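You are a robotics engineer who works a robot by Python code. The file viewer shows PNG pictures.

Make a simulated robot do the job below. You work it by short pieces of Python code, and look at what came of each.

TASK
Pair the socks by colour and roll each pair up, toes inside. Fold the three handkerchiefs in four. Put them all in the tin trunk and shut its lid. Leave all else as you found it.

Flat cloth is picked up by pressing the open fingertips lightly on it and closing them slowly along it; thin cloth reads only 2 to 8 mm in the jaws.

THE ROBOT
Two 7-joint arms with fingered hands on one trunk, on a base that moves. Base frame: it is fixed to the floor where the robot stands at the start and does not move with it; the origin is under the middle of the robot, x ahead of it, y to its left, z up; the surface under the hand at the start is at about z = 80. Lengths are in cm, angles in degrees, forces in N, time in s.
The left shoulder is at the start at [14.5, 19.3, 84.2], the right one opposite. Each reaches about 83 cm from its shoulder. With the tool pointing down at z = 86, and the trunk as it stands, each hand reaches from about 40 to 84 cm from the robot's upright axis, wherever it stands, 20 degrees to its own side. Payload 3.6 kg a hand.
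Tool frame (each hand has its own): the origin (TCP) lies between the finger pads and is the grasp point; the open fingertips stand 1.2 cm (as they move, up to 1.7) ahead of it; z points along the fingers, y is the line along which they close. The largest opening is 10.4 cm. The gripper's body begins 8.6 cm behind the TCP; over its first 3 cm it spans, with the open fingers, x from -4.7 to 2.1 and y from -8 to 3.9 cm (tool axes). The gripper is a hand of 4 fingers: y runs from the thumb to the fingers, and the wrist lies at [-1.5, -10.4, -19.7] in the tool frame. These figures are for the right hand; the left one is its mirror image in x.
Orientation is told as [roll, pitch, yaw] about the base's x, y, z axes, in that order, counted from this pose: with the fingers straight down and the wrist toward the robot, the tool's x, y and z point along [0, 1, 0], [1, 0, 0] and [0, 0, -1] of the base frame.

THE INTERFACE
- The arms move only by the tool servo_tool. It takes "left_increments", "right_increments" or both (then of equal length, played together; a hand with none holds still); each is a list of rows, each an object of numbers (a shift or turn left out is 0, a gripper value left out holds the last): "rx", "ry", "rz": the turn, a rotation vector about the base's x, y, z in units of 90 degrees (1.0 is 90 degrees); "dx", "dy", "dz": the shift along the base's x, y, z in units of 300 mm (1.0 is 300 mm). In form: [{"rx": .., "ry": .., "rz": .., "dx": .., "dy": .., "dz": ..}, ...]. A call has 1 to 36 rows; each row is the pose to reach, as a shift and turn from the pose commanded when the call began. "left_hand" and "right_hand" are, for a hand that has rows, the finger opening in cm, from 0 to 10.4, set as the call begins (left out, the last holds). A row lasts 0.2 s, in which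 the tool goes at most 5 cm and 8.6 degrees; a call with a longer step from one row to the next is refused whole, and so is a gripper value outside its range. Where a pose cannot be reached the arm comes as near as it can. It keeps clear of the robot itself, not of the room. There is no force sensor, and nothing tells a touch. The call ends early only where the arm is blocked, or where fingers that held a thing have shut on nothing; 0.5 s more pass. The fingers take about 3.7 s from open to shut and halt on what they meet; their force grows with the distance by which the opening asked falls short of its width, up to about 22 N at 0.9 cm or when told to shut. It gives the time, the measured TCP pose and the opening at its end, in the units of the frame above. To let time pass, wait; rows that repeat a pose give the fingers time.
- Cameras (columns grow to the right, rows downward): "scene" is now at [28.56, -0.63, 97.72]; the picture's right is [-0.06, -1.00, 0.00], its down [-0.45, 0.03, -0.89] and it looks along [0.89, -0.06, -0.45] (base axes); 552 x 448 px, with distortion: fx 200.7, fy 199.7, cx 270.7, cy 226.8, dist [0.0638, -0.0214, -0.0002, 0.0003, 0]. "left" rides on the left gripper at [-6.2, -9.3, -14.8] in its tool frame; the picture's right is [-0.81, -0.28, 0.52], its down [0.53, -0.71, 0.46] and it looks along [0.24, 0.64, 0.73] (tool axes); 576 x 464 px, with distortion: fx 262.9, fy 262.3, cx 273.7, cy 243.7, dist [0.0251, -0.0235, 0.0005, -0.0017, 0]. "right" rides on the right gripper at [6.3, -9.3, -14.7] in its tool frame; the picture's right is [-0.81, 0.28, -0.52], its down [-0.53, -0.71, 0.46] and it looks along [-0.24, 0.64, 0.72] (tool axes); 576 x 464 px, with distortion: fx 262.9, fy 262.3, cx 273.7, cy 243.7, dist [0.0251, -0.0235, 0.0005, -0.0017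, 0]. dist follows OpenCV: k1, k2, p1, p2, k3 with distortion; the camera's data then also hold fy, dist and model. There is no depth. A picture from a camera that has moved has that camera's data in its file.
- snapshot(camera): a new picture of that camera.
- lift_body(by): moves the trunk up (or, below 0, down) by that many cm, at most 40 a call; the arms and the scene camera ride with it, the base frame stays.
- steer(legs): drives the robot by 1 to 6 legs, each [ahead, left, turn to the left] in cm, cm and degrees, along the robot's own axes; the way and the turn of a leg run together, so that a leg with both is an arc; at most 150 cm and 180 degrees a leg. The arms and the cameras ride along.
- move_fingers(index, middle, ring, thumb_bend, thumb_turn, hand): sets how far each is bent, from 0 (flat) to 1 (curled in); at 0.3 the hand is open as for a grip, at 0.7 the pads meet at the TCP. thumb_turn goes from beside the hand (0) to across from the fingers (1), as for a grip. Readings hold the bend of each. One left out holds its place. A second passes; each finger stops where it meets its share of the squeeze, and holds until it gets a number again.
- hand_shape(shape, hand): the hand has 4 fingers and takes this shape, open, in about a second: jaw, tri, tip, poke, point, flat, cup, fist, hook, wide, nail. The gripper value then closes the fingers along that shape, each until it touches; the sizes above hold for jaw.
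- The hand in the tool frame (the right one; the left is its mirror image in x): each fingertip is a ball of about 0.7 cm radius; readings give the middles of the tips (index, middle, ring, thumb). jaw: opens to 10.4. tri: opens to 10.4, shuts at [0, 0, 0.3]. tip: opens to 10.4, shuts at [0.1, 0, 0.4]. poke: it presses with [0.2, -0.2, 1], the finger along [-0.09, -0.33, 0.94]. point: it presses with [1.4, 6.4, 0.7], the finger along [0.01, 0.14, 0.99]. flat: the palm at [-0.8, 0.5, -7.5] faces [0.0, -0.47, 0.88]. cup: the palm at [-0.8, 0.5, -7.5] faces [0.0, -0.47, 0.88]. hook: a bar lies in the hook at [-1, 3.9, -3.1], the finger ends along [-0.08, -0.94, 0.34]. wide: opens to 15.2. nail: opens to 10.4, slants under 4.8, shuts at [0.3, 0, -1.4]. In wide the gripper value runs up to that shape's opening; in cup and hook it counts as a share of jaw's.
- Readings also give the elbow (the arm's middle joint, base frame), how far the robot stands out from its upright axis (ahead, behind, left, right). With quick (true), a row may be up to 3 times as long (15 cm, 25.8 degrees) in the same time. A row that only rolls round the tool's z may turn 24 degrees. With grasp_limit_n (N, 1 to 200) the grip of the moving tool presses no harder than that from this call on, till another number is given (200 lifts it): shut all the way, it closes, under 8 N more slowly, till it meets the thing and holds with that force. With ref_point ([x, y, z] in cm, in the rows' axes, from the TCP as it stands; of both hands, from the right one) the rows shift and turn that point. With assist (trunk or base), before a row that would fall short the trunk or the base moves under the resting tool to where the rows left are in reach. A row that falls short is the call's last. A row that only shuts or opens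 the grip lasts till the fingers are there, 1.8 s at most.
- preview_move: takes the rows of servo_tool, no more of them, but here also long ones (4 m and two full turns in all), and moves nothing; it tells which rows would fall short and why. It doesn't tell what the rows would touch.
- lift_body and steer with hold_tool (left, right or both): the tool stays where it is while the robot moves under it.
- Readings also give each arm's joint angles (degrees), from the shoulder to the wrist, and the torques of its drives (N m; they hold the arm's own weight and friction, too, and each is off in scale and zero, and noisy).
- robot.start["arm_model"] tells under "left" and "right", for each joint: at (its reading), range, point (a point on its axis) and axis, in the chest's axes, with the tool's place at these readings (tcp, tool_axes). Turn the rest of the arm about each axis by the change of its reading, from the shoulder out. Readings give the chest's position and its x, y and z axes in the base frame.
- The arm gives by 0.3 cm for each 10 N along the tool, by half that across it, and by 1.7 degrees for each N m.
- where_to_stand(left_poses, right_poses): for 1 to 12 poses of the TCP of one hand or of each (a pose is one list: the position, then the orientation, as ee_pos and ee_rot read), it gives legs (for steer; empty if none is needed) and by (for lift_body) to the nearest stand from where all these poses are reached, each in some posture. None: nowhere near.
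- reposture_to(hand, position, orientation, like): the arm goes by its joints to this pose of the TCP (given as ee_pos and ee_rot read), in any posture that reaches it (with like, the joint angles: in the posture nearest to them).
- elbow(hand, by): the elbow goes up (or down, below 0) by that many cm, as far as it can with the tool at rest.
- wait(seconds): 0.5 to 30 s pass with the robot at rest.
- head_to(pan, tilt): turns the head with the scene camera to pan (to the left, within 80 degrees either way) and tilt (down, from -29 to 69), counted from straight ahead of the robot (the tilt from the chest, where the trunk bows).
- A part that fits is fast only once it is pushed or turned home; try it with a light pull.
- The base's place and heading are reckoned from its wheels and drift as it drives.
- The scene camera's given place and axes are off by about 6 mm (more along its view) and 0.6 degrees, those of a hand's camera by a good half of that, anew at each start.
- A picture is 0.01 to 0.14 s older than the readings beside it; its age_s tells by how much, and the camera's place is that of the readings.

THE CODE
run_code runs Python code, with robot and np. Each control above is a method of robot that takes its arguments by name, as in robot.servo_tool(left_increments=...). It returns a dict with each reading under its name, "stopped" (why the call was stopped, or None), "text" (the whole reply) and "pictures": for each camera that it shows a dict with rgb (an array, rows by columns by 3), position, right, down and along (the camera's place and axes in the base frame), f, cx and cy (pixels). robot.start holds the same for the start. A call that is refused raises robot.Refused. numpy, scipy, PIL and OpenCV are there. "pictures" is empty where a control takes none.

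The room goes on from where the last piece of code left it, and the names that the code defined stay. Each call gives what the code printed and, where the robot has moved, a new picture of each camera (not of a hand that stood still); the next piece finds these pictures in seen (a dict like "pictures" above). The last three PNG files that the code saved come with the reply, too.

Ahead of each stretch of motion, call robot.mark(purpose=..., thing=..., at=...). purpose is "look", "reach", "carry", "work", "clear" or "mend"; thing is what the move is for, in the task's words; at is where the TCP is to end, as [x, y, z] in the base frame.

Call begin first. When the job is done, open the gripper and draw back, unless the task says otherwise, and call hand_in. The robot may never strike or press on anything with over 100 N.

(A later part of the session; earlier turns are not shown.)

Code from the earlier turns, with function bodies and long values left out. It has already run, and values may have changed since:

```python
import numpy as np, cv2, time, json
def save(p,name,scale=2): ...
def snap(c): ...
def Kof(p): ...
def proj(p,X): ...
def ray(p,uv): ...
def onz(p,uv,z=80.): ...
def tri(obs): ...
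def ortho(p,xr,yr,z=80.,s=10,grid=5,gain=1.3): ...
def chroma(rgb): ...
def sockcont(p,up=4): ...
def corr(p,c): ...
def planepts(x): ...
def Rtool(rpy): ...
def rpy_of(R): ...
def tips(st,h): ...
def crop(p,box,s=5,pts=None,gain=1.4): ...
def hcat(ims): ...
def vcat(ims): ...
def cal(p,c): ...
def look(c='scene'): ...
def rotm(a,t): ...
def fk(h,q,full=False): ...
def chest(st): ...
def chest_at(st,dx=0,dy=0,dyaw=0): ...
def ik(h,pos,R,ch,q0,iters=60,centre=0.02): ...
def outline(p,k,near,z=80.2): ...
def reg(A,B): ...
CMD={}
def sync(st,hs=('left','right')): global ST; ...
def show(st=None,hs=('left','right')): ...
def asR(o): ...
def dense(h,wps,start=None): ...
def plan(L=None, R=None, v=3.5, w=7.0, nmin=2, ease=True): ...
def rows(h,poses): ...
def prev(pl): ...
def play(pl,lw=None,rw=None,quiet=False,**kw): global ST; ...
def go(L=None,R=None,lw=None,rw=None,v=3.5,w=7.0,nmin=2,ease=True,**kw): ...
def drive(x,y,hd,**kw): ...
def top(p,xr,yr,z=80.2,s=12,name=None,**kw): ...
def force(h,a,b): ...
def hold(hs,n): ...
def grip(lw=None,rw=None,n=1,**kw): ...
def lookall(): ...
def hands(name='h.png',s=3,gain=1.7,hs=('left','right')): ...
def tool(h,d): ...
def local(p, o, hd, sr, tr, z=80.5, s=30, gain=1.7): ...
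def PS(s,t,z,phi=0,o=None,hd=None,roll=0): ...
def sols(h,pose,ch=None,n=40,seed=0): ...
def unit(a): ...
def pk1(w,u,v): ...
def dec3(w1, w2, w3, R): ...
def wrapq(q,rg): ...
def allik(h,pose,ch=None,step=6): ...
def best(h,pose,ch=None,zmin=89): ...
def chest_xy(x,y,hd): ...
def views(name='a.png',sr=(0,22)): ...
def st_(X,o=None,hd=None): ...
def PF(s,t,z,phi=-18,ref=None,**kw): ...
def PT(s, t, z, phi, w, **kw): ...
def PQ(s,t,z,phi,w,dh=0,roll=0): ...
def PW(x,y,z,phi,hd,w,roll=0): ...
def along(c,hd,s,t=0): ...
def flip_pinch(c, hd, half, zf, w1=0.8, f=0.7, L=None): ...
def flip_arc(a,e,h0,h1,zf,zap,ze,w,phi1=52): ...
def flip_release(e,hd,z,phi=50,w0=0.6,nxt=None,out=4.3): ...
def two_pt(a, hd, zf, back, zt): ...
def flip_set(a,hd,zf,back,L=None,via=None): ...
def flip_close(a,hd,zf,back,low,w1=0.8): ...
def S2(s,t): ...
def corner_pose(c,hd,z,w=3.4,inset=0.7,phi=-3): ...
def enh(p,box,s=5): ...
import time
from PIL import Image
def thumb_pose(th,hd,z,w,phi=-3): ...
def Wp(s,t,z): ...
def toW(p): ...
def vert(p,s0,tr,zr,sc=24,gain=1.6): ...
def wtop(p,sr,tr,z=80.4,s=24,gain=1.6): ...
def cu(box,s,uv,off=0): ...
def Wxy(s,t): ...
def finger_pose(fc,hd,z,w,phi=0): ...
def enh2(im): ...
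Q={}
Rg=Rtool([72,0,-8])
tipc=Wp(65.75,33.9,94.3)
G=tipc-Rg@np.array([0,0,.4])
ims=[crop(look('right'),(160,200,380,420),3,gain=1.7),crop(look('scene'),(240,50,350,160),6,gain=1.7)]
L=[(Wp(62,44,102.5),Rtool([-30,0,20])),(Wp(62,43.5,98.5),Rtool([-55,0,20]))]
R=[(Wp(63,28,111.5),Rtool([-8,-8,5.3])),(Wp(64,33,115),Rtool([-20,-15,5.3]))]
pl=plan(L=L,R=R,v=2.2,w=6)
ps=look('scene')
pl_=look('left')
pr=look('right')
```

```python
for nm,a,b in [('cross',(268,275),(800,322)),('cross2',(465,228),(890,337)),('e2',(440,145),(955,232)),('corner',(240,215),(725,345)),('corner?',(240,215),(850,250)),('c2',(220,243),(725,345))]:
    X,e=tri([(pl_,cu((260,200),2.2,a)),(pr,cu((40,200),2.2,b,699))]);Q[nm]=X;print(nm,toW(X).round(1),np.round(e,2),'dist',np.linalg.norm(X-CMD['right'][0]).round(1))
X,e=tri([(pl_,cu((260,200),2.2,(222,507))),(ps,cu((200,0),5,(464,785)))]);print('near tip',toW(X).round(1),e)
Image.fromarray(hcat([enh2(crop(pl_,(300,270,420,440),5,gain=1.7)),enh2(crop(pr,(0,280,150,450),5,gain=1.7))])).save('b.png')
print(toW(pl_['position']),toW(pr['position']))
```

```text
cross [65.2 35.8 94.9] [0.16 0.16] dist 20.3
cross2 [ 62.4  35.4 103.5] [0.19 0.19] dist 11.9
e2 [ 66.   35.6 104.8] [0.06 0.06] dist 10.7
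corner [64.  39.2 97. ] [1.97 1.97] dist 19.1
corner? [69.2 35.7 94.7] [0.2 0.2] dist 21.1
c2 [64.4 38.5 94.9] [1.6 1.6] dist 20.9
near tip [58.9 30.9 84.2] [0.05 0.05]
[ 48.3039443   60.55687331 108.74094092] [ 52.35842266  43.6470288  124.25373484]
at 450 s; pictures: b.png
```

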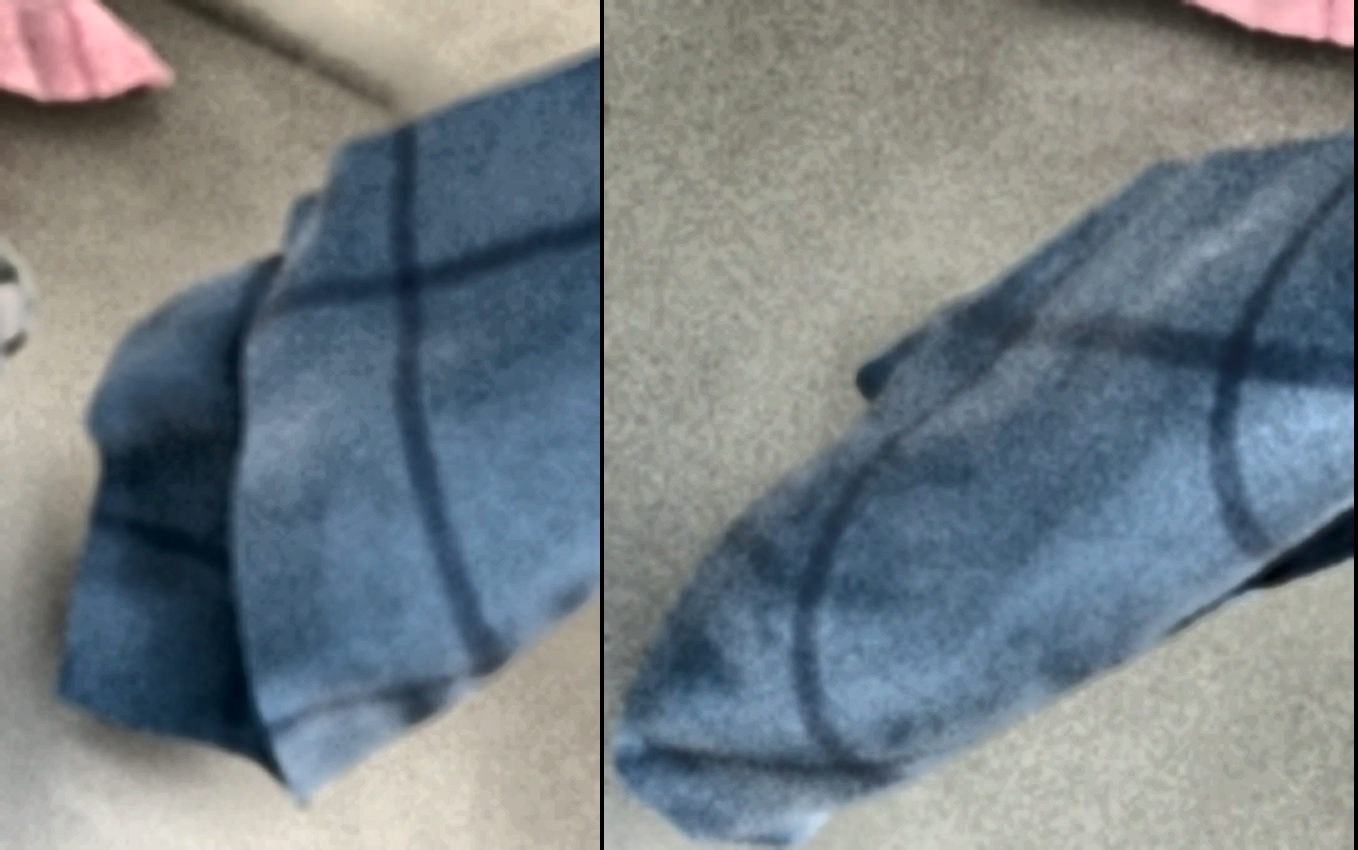

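```python
R=[(Wp(66,33.5,115),Rtool([-20,-15,55])),(Wp(67,34,115),Rtool([-20,-15,108]))]
pl=plan(R=R,v=2,w=6.5)
if prev(pl):
    robot.mark(purpose='work',thing='blue handkerchief',at=R[-1][0].tolist())
    play(pl)
time.sleep(1.5)
ps=look('scene');pl_=look('left');pr=look('right')
Image.fromarray(hcat([enh2(crop(ps,(230,0,330,160),5,gain=1.6)),enh2(crop(pl_,(300,230,500,464),3.4,gain=1.5))])).save('s.png')
```

```text
18 rows: every row is in reach
right fingertips at the last pose, as now bent (base frame): [[62.8, 40.4, 114.4], [64.6, 40.3, 115.0], [66.1, 40.6, 115.8], [63.7, 39.5, 114.4]]
t 454.0 stopped None base [6.95, 37.49, 5.1] chest [11.96, 38.04, 118.14] out [60.0, 26.0, 56.0, 43.0]
right [63.44, 40.05, 114.91] [-19.8, -15.3, 108.1] cmd [ 63.57  40.04 115.  ] w 0.0 q [121.2, 35.9, -70.1, 80.1, 123.2, -67.6, -62.6] el [43.7, 5.5, 119.8]
   tips [[62.82, 40.23, 114.35], [64.48, 40.49, 114.79], [66.14, 40.57, 115.76], [63.83, 39.59, 114.44]] tq [17.47, -1.24, 7.02, 0.1, 0.55, 0.57, 0.02]
at 454 s; pictures: scene, right, s.png
```

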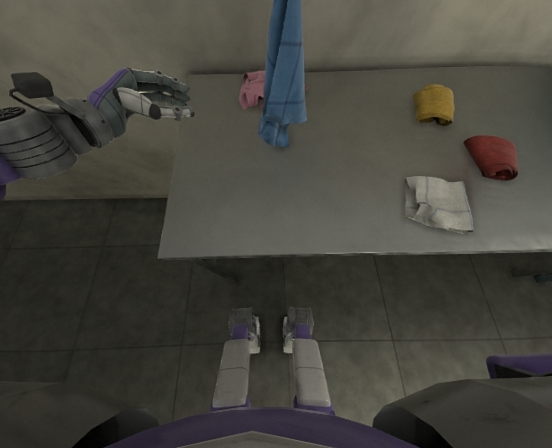

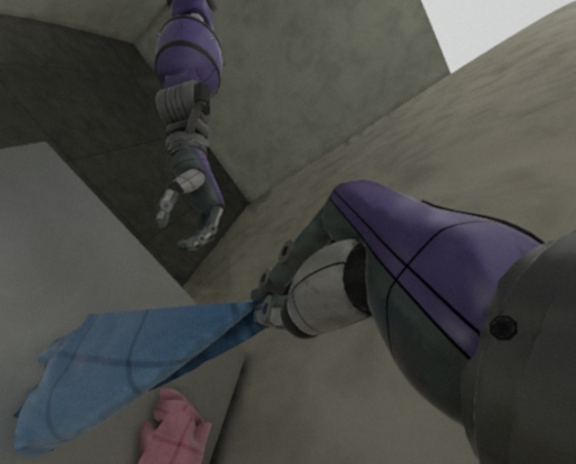

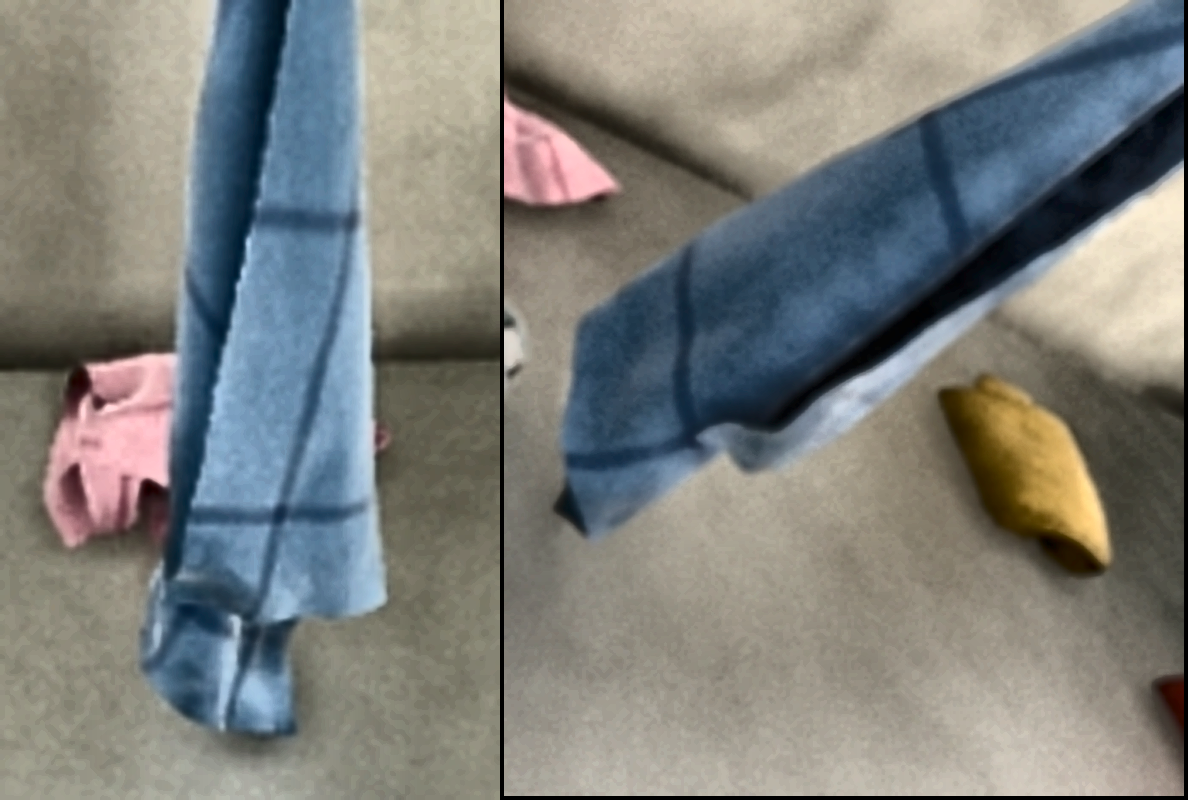

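```python
for nm,a,b,c in [('corner',(165,572),(697,440),None),('kink',(183,555),(765,432),(90,315)),('bot',(255,618),(748,470),None),('cross',(282,515),None,(77,357)),('e2',(256,215),None,(145,311)),('e1',(192,512),None,(94,314))]:
    obs=[(ps,cu((230,0),5,a))]+([(pl_,cu((300,230),3.4,b,504))] if b else [])+([(pr,c)] if c else [])
    X,e=tri(obs);Q[nm]=X;print(nm,toW(X).round(1),np.round(e,2),'dist',np.linalg.norm(X-CMD['right'][0]).round(1))
Image.fromarray(hcat([enh2(crop(ps,(250,85,310,150),9,gain=1.7)),enh2(crop(pr,(15,295,125,405),5,gain=1.7))])).save('b.png')
Image.fromarray(enh2(crop(pl_,(320,320,420,400),8,gain=1.7))).save('a.png')
```

```text
corner [62.5 37.9 92.3] [0.55 0.55] dist 23.5
kink [61.9 37.2 94. ] [0.28 0.3  0.15] dist 21.8
bot [62.8 33.9 90.5] [0.04 0.04] dist 24.9
cross [63.9 33.2 94.6] [0.27 0.27] dist 20.6
e2 [ 63.5  34.6 104.5] [0.04 0.04] dist 11.0
e1 [62.  36.6 96.1] [0.04 0.04] dist 19.8
at 454 s; pictures: b.png, a.png
```

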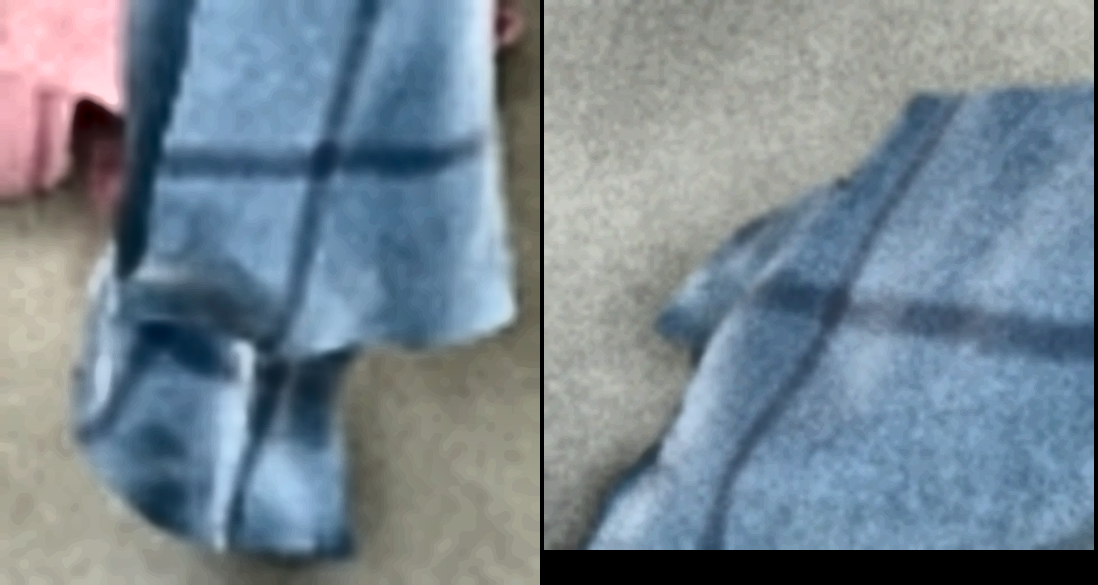

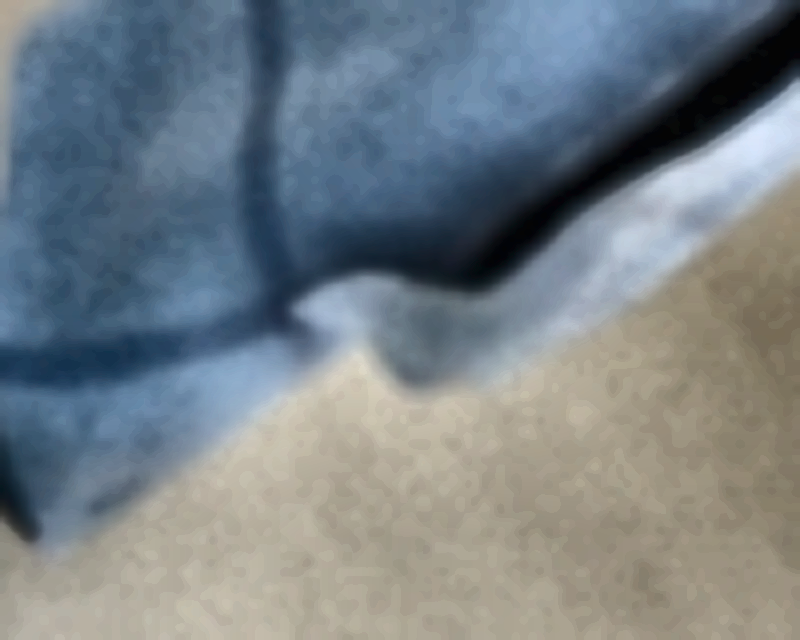

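```python
Rg=Rtool([-72,0,26])
tipc=Wp(62.6,35.3,93.5);G=tipc-Rg@np.array([0,0,.4])
L=[(G+Wp(-1.9,6.5,1.2),Rg),(G+Wp(-0.9,2.8,0.3),Rg),(G,Rg)]
pl=plan(L=L,v=1.8,w=6)
if prev(pl):
    robot.mark(purpose='reach',thing='blue handkerchief',at=G.tolist())
    play(pl,lw=3.2)
ims=[crop(look('left'),(180,200,400,420),3,gain=1.7),crop(look('scene'),(210,50,320,160),6,gain=1.7)]
Image.fromarray(hcat(ims)).save('h.png')
```

```text
12 rows: every row is in reach
left fingertips at the last pose, as now bent (base frame): [[61.3, 41.8, 94.1], [61.2, 42.3, 92.5], [60.8, 43.1, 91.1], [56.7, 39.9, 93.5]]
t 457.3 stopped None base [6.95, 37.49, 5.1] chest [12.0, 38.04, 118.0] out [60.0, 26.0, 46.0, 43.0]
left [58.92, 41.24, 93.62] [-71.9, 0.1, 25.8] cmd [58.9  41.27 93.62] w 3.18 q [66.0, 44.2, -67.6, 120.6, -12.2, -40.5, 146.2] el [25.9, 78.6, 98.7]
   tips [[61.16, 41.69, 94.03], [61.14, 42.12, 92.53], [60.63, 43.04, 91.08], [57.0, 39.96, 93.56]] tq [8.81, 2.7, 6.01, 2.63, -0.73, 0.15, -0.02]
at 458 s; pictures: scene, left, h.png
```

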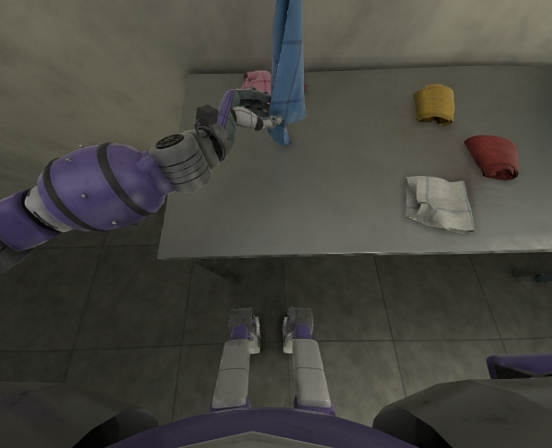

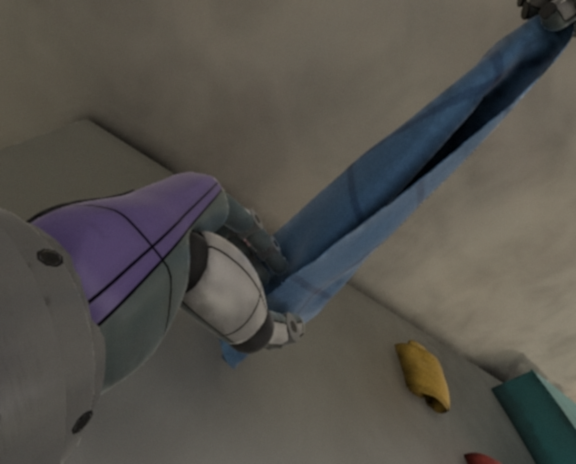

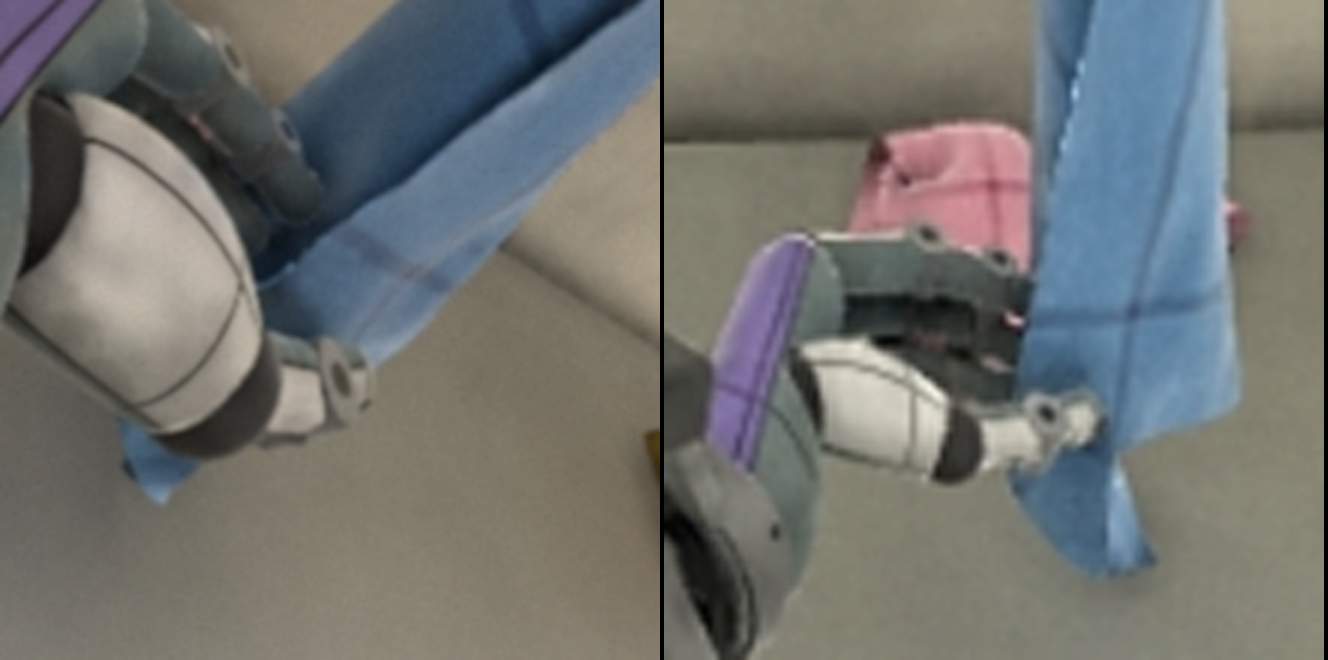

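```python
grip(lw=0,n=3,grasp_limit_n=12,quiet=True)
print('dist',np.linalg.norm(CMD['left'][0]-CMD['right'][0]))
L=[(Wp(62,43,98),Rtool([-38,0,15])),(Wp(60,47,106.5),Rtool([-4,0,5.3]))]
R=[(Wp(63.5,29,112),Rtool([-8,-7,55])),(Wp(60,26,106.5),Rtool([4,0,5.3]))]
pl=plan(L=L,R=R,v=2.2,w=6.5)
print([round(float(np.linalg.norm(a[0]-b_[0])),1) for a,b_ in zip(pl['left'],pl['right'])])
if prev(pl):
    robot.mark(purpose='work',thing='blue handkerchief',at=R[-1][0].tolist())
    play(pl)
time.sleep(1)
Image.fromarray(enh2(crop(look('scene'),(170,0,390,200),4.5,gain=1.6))).save('s.png')
Image.fromarray(hcat([enh2(crop(look(c),b,1.8,gain=1.5)) for c,b in(('left',(200,100,576,464)),('right',(0,100,376,464)))])).save('b.png')
```

```text
dist 21.914686597620936
[21.8, 21.5, 21.1, 20.8, 20.5, 20.3, 20.1, 20.0, 19.9, 19.8, 19.7, 19.7, 19.7, 19.8, 20.1, 20.5, 20.8, 21.0]
18 rows: every row is in reach
left fingertips at the last pose, as now bent (base frame): [[55.8, 51.8, 106.1], [55.3, 53.4, 106.0], [55.1, 55.0, 106.3], [54.6, 52.3, 106.1]]
right fingertips at the last pose, as now bent (base frame): [[57.4, 32.2, 106.1], [57.4, 30.4, 105.9], [57.4, 28.6, 106.2], [56.6, 31.3, 106.1]]
t 464.6 stopped None base [6.95, 37.49, 5.1] chest [11.95, 38.04, 118.16] out [54.0, 26.0, 47.0, 47.0]
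left [55.38, 52.34, 106.48] [-4.0, -0.2, 5.3] cmd [ 55.4   52.34 106.5 ] w 0.0 q [128.3, 47.1, -84.5, 122.5, 68.0, -84.6, 77.3] el [32.8, 80.3, 121.8]
   tips [[55.71, 51.8, 106.15], [55.34, 53.41, 105.94], [54.97, 55.05, 106.24], [54.66, 52.29, 106.03]] tq [10.41, -0.65, 7.06, -1.31, -0.77, 0.09, 0.03]
right [57.28, 31.41, 106.46] [4.0, -0.3, 5.5] cmd [ 57.34  31.43 106.5 ] w 0.0 q [137.0, 48.3, -94.6, 122.9, 70.6, -78.4, 78.8] el [39.1, -0.2, 124.5]
   tips [[57.55, 32.24, 105.93], [57.45, 30.37, 105.87], [57.45, 28.55, 106.19], [56.63, 31.49, 106.07]] tq [13.39, -2.68, 6.54, -1.9, -0.41, 0.16, -0.02]
at 466 s; pictures: scene, right, left, s.png, b.png
```

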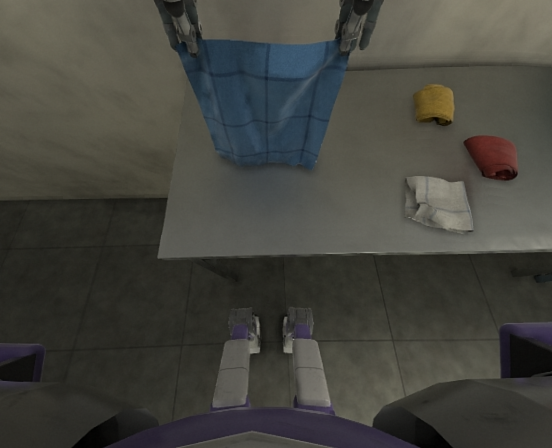

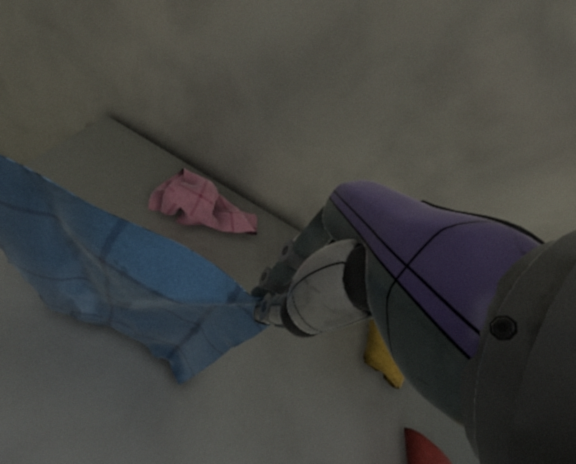

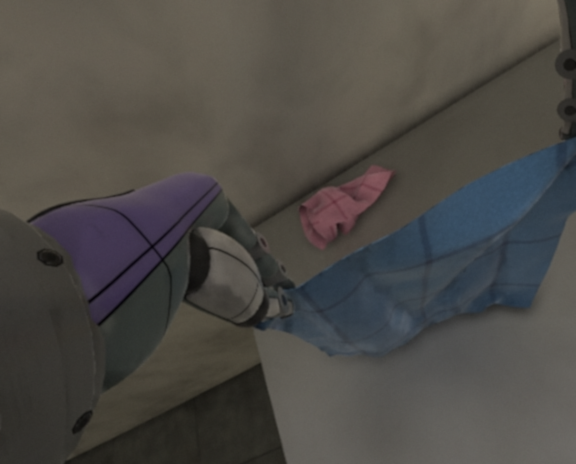

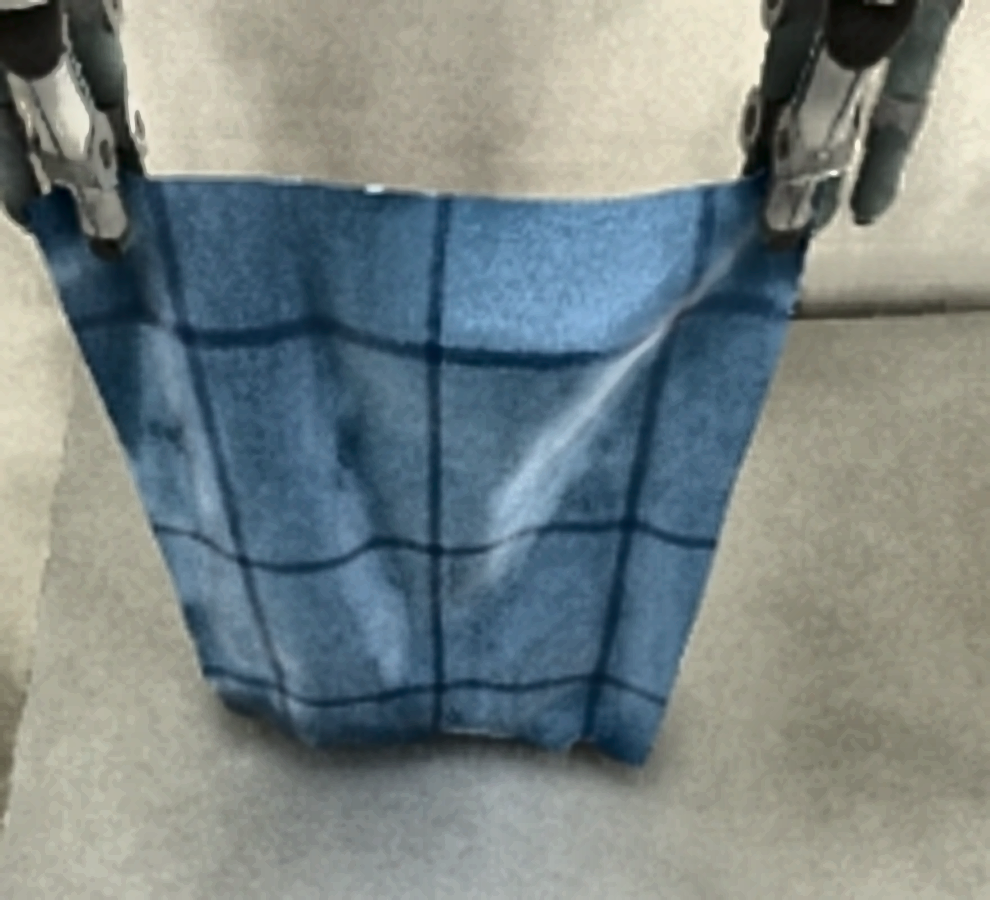

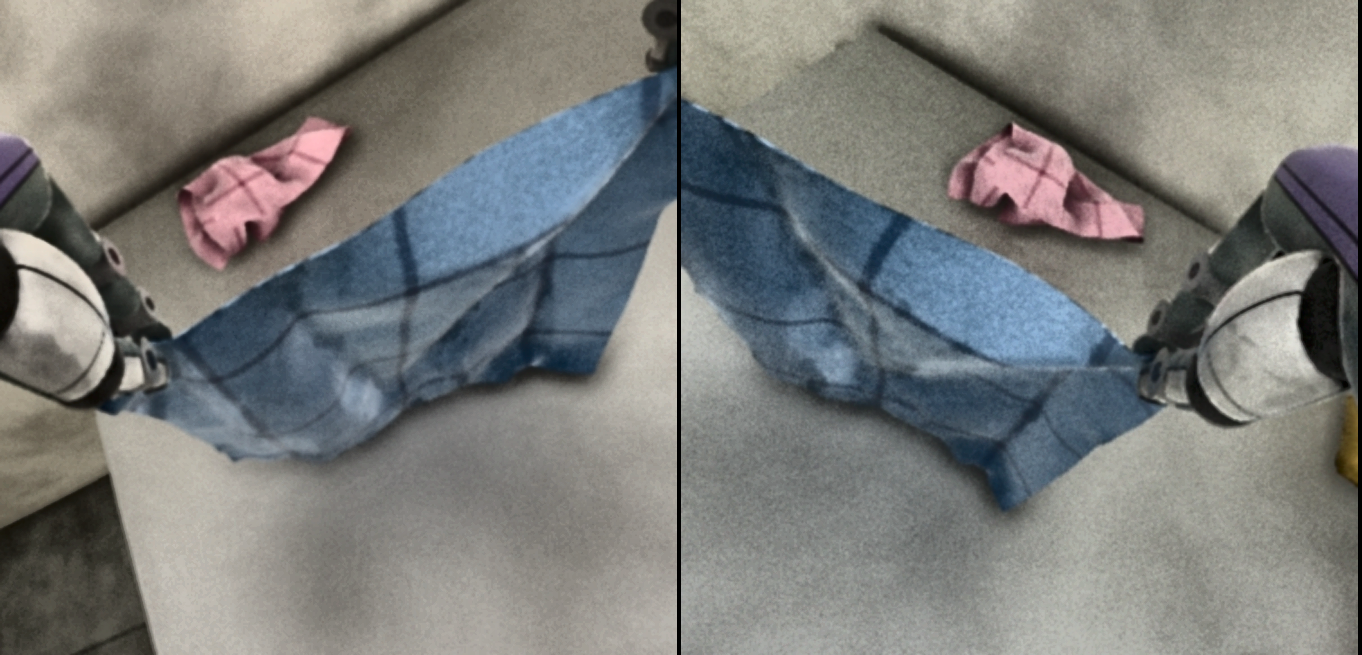

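```python
TL,TR=47.25,25.75
path=[(61.5,103,0),(66,101,0),(70.5,97,-4),(74.5,92.5,-8)]
L=[(Wp(s,TL,z),Rtool([-2,ph,5.3])) for s,z,ph in path];R=[(Wp(s,TR,z),Rtool([2,ph,5.3])) for s,z,ph in path]
pl=plan(L=L,R=R,v=1.8)
if prev(pl):
    robot.mark(purpose='work',thing='blue handkerchief',at=L[-1][0].tolist())
    play(pl)
Image.fromarray(hcat([enh2(crop(look(c),b,1.8,gain=1.5)) for c,b in(('left',(200,140,576,464)),('right',(0,140,376,464)))])).save('b.png')
Image.fromarray(wtop(look('scene'),(54,82),(18,56),s=24,gain=2)).save('a.png')
```

```text
14 rows: every row is in reach
left fingertips at the last pose, as now bent (base frame): [[70.2, 53.4, 92.2], [69.8, 55.0, 92.1], [69.5, 56.6, 92.4], [69.2, 53.9, 92.0]]
right fingertips at the last pose, as now bent (base frame): [[72.1, 33.3, 92.1], [71.9, 31.4, 92.0], [71.9, 29.7, 92.3], [71.2, 32.5, 92.0]]
t 469.6 stopped None base [6.95, 37.49, 5.1] chest [11.95, 38.04, 118.19] out [68.0, 26.0, 42.0, 43.0]
left [69.8, 53.93, 92.48] [-1.9, -7.8, 5.2] cmd [69.82 53.93 92.5 ] w 0.0 q [112.1, 36.2, -94.1, 93.8, 43.2, -61.2, 72.1] el [37.1, 75.9, 114.4]
   tips [[70.17, 53.41, 92.17], [69.83, 55.02, 92.0], [69.41, 56.65, 92.32], [69.15, 53.91, 91.94]] tq [12.71, 0.62, 7.64, 0.24, -0.85, 0.14, -0.02]
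right [71.68, 32.53, 92.45] [1.9, -7.8, 5.5] cmd [71.8  32.52 92.5 ] w 0.0 q [118.7, 36.3, -103.5, 94.4, 45.6, -56.8, 76.7] el [43.7, 5.4, 117.0]
   tips [[72.03, 33.35, 91.94], [71.84, 31.37, 92.03], [71.87, 29.67, 92.27], [71.09, 32.6, 91.97]] tq [17.78, -0.06, 7.16, -0.13, -0.49, 0.19, 0.02]
at 470 s; pictures: scene, right, left, b.png, a.png
```

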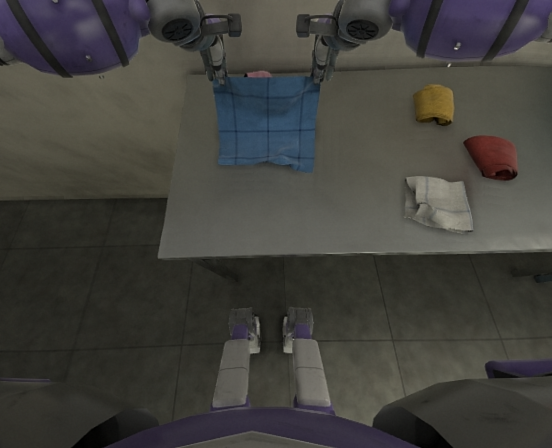

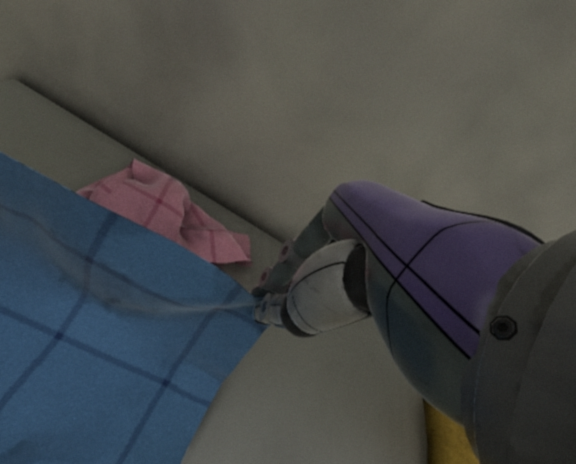

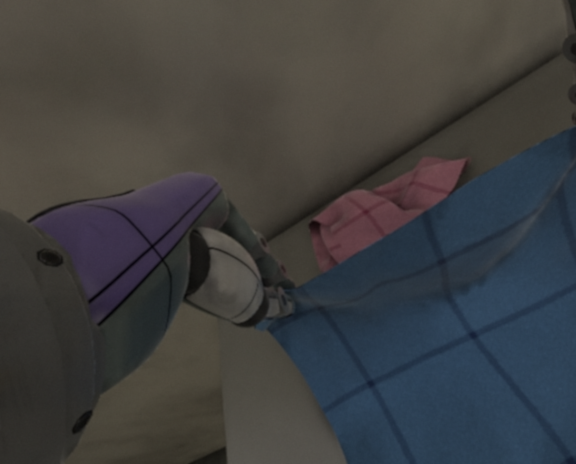

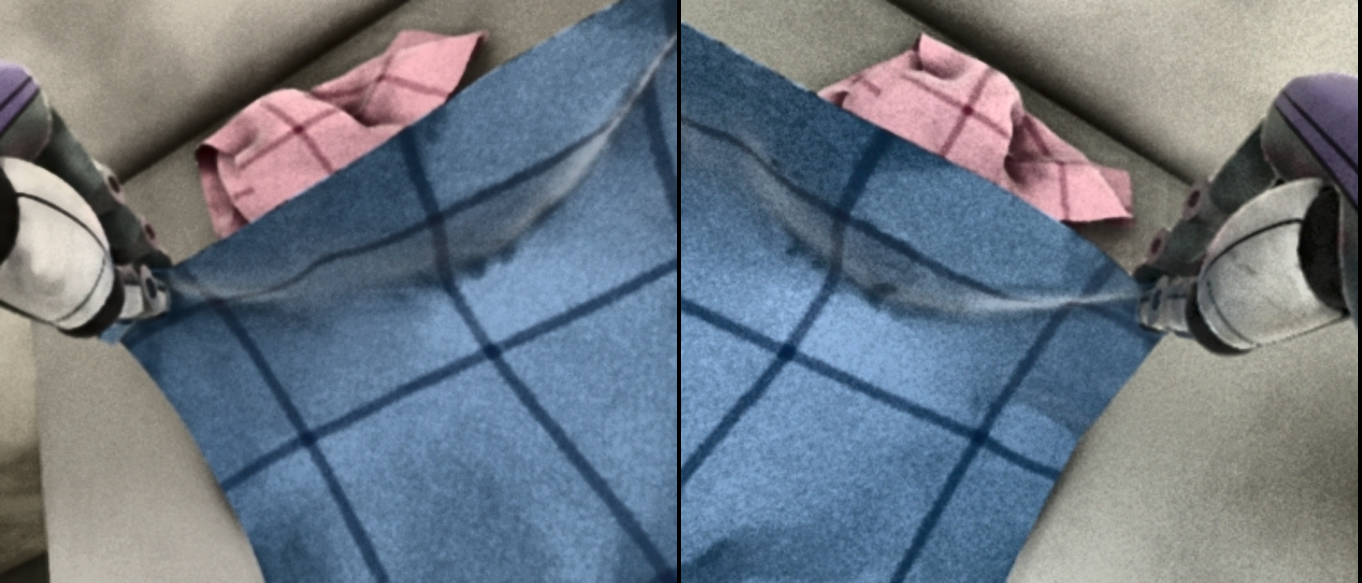

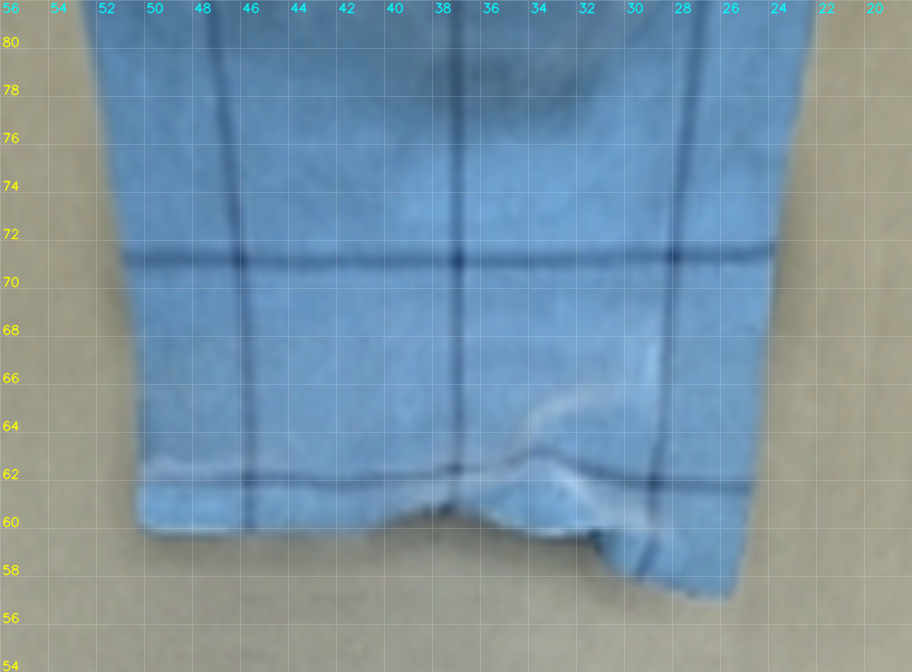

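```python
path=[(79.5,94,-4)]
L=[(Wp(s,TL,z),Rtool([-2,ph,5.3])) for s,z,ph in path];R=[(Wp(s,TR,z),Rtool([2,ph,5.3])) for s,z,ph in path]
pl=plan(L=L,R=R,v=1.2)
if prev(pl):
    robot.mark(purpose='mend',thing='blue handkerchief',at=L[-1][0].tolist())
    play(pl)
Image.fromarray(wtop(look('scene'),(54,82),(18,56),s=24,gain=2)).save('a.png')
```

```text
7 rows: every row is in reach
left fingertips at the last pose, as now bent (base frame): [[75.2, 53.9, 93.6], [74.7, 55.5, 93.6], [74.5, 57.0, 93.9], [74.1, 54.4, 93.6]]
right fingertips at the last pose, as now bent (base frame): [[77.1, 33.7, 93.5], [76.8, 31.9, 93.5], [76.9, 30.2, 93.8], [76.1, 32.9, 93.5]]
t 471.5 stopped None base [6.95, 37.49, 5.1] chest [11.95, 38.03, 118.19] out [73.0, 26.0, 38.0, 39.0]
left [74.79, 54.32, 94.03] [-2.0, -4.2, 5.2] cmd [74.8  54.39 94.  ] w 0.0 q [113.7, 28.6, -91.5, 75.3, 54.6, -58.2, 58.1] el [39.4, 72.3, 115.1]
   tips [[75.14, 53.8, 93.7], [74.79, 55.41, 93.54], [74.39, 57.04, 93.87], [74.1, 54.29, 93.53]] tq [14.16, 0.73, 7.03, 0.42, -0.8, 0.24, 0.04]
right [76.71, 32.97, 93.97] [1.9, -4.4, 5.5] cmd [76.78 32.98 94.  ] w 0.0 q [119.1, 29.0, -100.8, 76.0, 58.8, -53.7, 61.4] el [45.2, 9.1, 117.4]
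   tips [[77.03, 33.78, 93.43], [76.84, 31.81, 93.55], [76.89, 30.11, 93.8], [76.09, 33.03, 93.53]] tq [19.03, -0.76, 6.79, -0.31, -0.47, 0.41, 0.07]
at 472 s; pictures: scene, right, left, a.png
```

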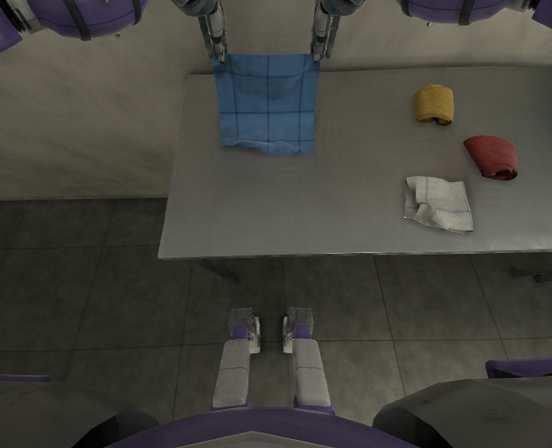

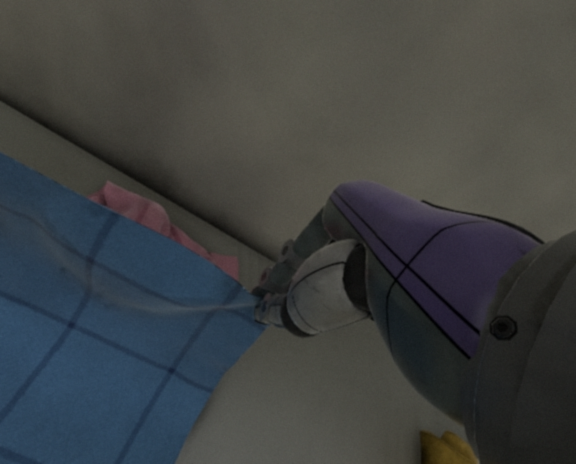

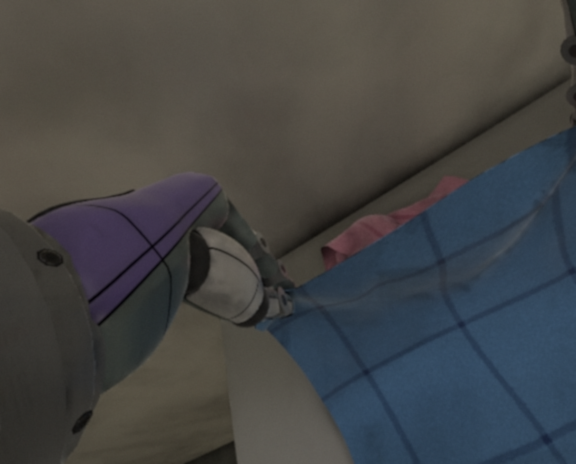

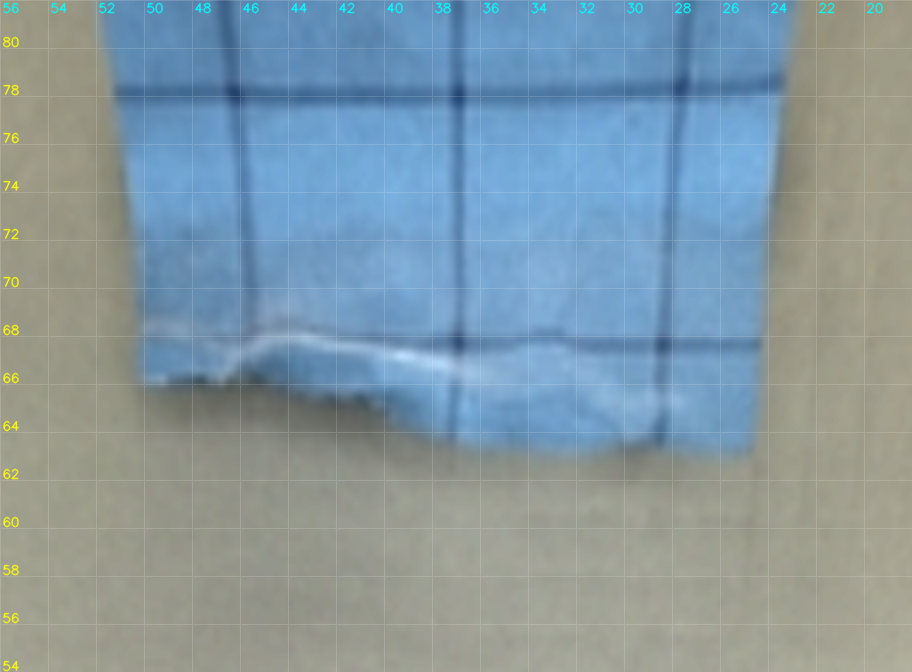

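```python
path=[(73,103.5,-2),(65,108,0),(59,108.3,0)]
L=[(Wp(s,TL,z),Rtool([-2,ph,5.3])) for s,z,ph in path];R=[(Wp(s,TR,z),Rtool([2,ph,5.3])) for s,z,ph in path]
pl=plan(L=L,R=R,v=2.2)
if prev(pl):
    robot.mark(purpose='mend',thing='blue handkerchief',at=L[-1][0].tolist())
    play(pl)
time.sleep(1)
ps=look('scene');pl_=look('left');pr=look('right')
Image.fromarray(enh2(crop(ps,(190,90,350,190),6,gain=1.6))).save('s.png')
Image.fromarray(hcat([enh2(crop(pl_,(250,250,576,400),3.5,gain=1.5))])).save('b.png')
```

```text
15 rows: every row is in reach
left fingertips at the last pose, as now bent (base frame): [[54.7, 52.0, 107.9], [54.3, 53.6, 107.9], [54.0, 55.2, 108.2], [53.7, 52.5, 107.9]]
right fingertips at the last pose, as now bent (base frame): [[56.6, 31.8, 107.8], [56.4, 30.0, 107.8], [56.4, 28.3, 108.1], [55.7, 31.0, 107.9]]
t 475.1 stopped None base [6.95, 37.49, 5.1] chest [11.99, 38.05, 118.01] out [53.0, 26.0, 46.0, 47.0]
left [54.33, 52.48, 108.33] [-2.1, -0.2, 5.3] cmd [ 54.38  52.5  108.3 ] w 0.0 q [132.6, 46.6, -84.7, 123.2, 71.4, -87.4, 77.3] el [32.7, 80.1, 123.3]
   tips [[54.66, 51.96, 107.98], [54.29, 53.56, 107.83], [53.92, 55.2, 108.18], [53.61, 52.45, 107.88]] tq [10.33, -0.72, 6.93, -1.38, -0.71, 0.05, -0.07]
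right [56.3, 31.06, 108.35] [1.9, 0.0, 5.2] cmd [ 56.37  31.09 108.3 ] w 0.0 q [141.0, 47.7, -94.4, 123.3, 74.3, -81.6, 78.3] el [38.8, 0.0, 126.01]
   tips [[56.58, 31.87, 107.79], [56.4, 29.9, 107.93], [56.45, 28.2, 108.18], [55.65, 31.12, 107.95]] tq [12.47, -2.2, 6.49, -2.16, -0.43, 0.22, -0.02]
at 476 s; pictures: scene, right, left, s.png, b.png
```

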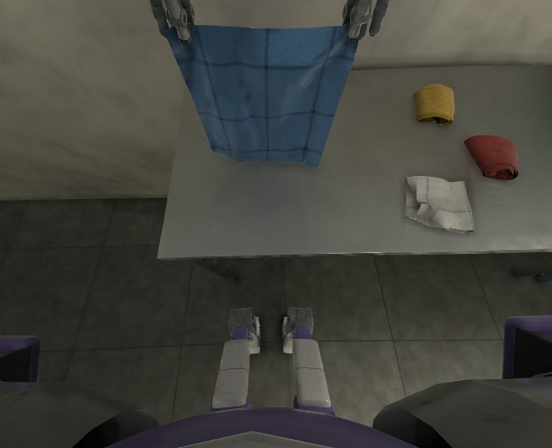

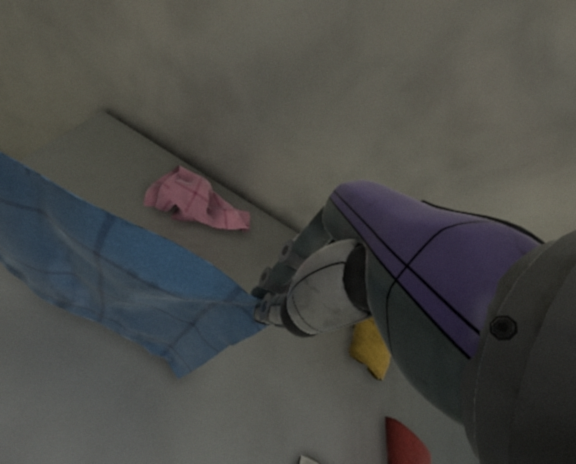

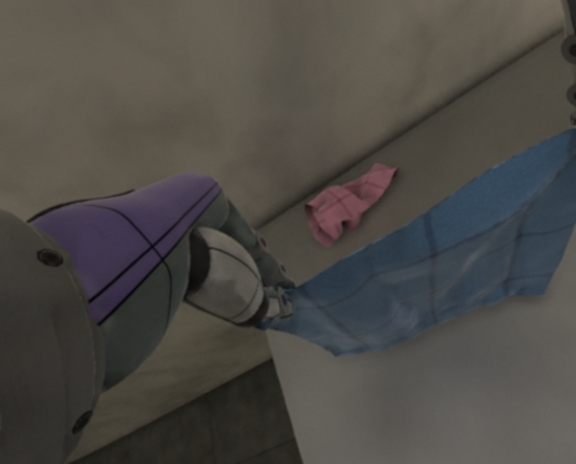

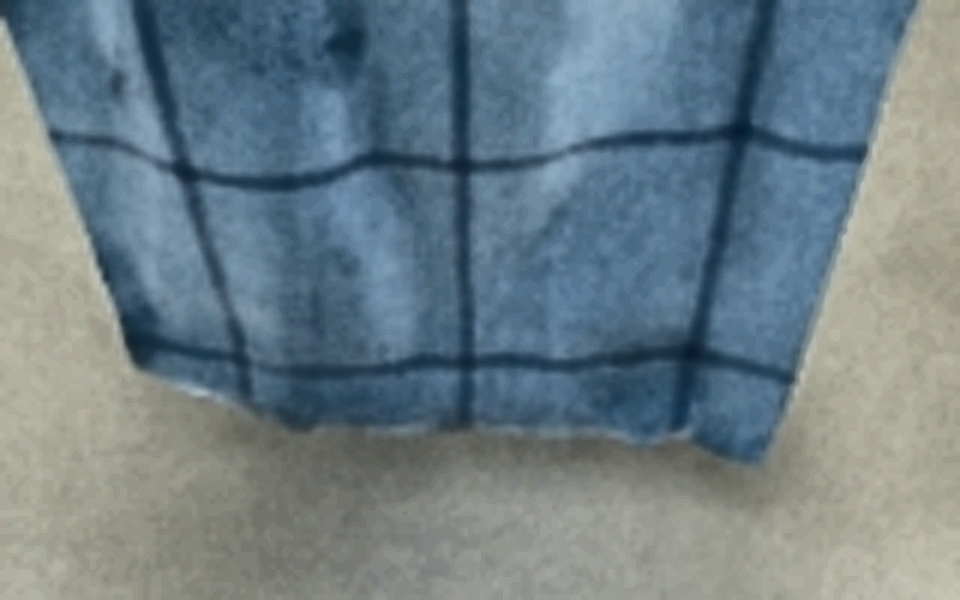

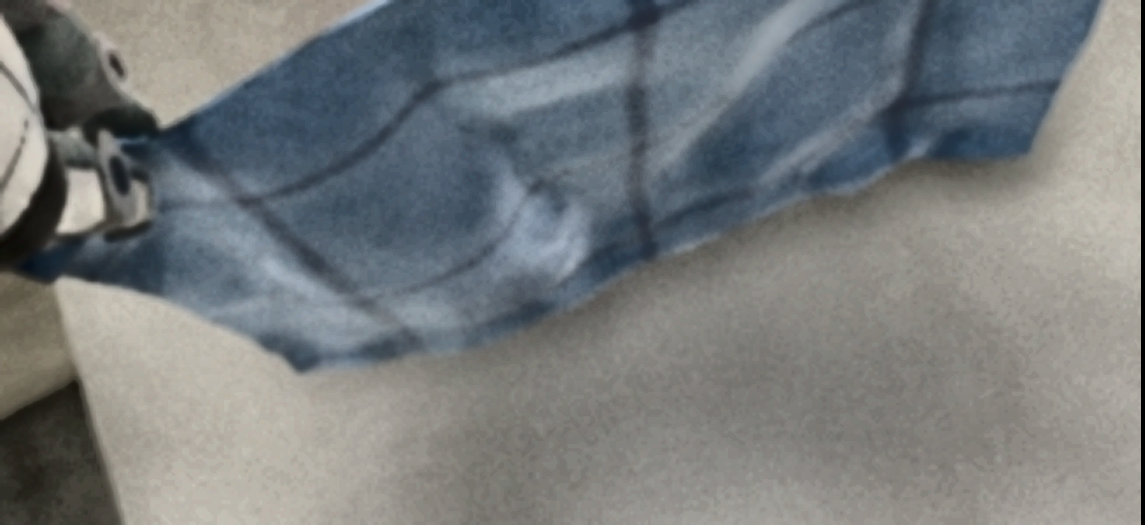

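```python
path=[(67,108.6,3),(73.5,108,5),(70,105.3,6),(65,102.3,8),(59.5,97.3,10),(55,92.5,12)]
L=[(Wp(s,TL,z),Rtool([-2,ph,5.3])) for s,z,ph in path];R=[(Wp(s,TR,z),Rtool([2,ph,5.3])) for s,z,ph in path]
pl=plan(L=L,R=R,v=1.9)
if prev(pl):
    robot.mark(purpose='work',thing='blue handkerchief',at=L[-1][0].tolist())
    play(pl)
Image.fromarray(hcat([enh2(crop(look(c),b,1.8,gain=1.5)) for c,b in(('left',(200,100,576,424)),('right',(0,100,376,424)))])).save('b.png')
Image.fromarray(hcat([wtop(look(c),(52,80),(20,54),s=20,gain=2) for c in('left','right')])).save('a.png')
Image.fromarray(enh2(crop(look('scene'),(180,90,360,210),5,gain=1.6))).save('s.png')
```

```text
23 rows: every row is in reach
left fingertips at the last pose, as now bent (base frame): [[50.7, 51.6, 92.1], [50.2, 53.2, 92.1], [50.0, 54.8, 92.4], [49.6, 52.1, 92.3]]
right fingertips at the last pose, as now bent (base frame): [[52.5, 31.5, 91.9], [52.3, 29.6, 92.1], [52.4, 27.9, 92.3], [51.6, 30.7, 92.2]]
t 481.1 stopped None base [6.95, 37.49, 5.1] chest [12.0, 38.05, 118.01] out [51.0, 26.0, 47.0, 47.0]
left [50.39, 52.09, 92.47] [-2.2, 11.7, 5.3] cmd [50.4  52.13 92.5 ] w 0.0 q [116.2, 47.5, -94.7, 126.3, 60.7, -79.9, 83.0] el [33.1, 80.5, 116.1]
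   tips [[50.77, 51.62, 92.06], [50.25, 53.16, 91.97], [49.95, 54.81, 92.35], [49.6, 52.1, 92.31]] tq [9.79, 1.25, 6.64, 0.3, -0.72, -0.05, 0.03]
right [52.33, 30.7, 92.49] [2.0, 11.8, 5.2] cmd [52.39 30.72 92.5 ] w 0.0 q [125.3, 47.5, -105.1, 126.6, 62.8, -73.9, 85.5] el [40.4, 0.1, 119.3]
   tips [[52.49, 31.5, 91.87], [52.26, 29.67, 91.96], [52.45, 27.83, 92.35], [51.61, 30.76, 92.23]] tq [13.72, -1.15, 6.48, -0.35, -0.27, 0.1, -0.04]
at 481 s; pictures: scene, right, left, b.png, a.png, s.png
```

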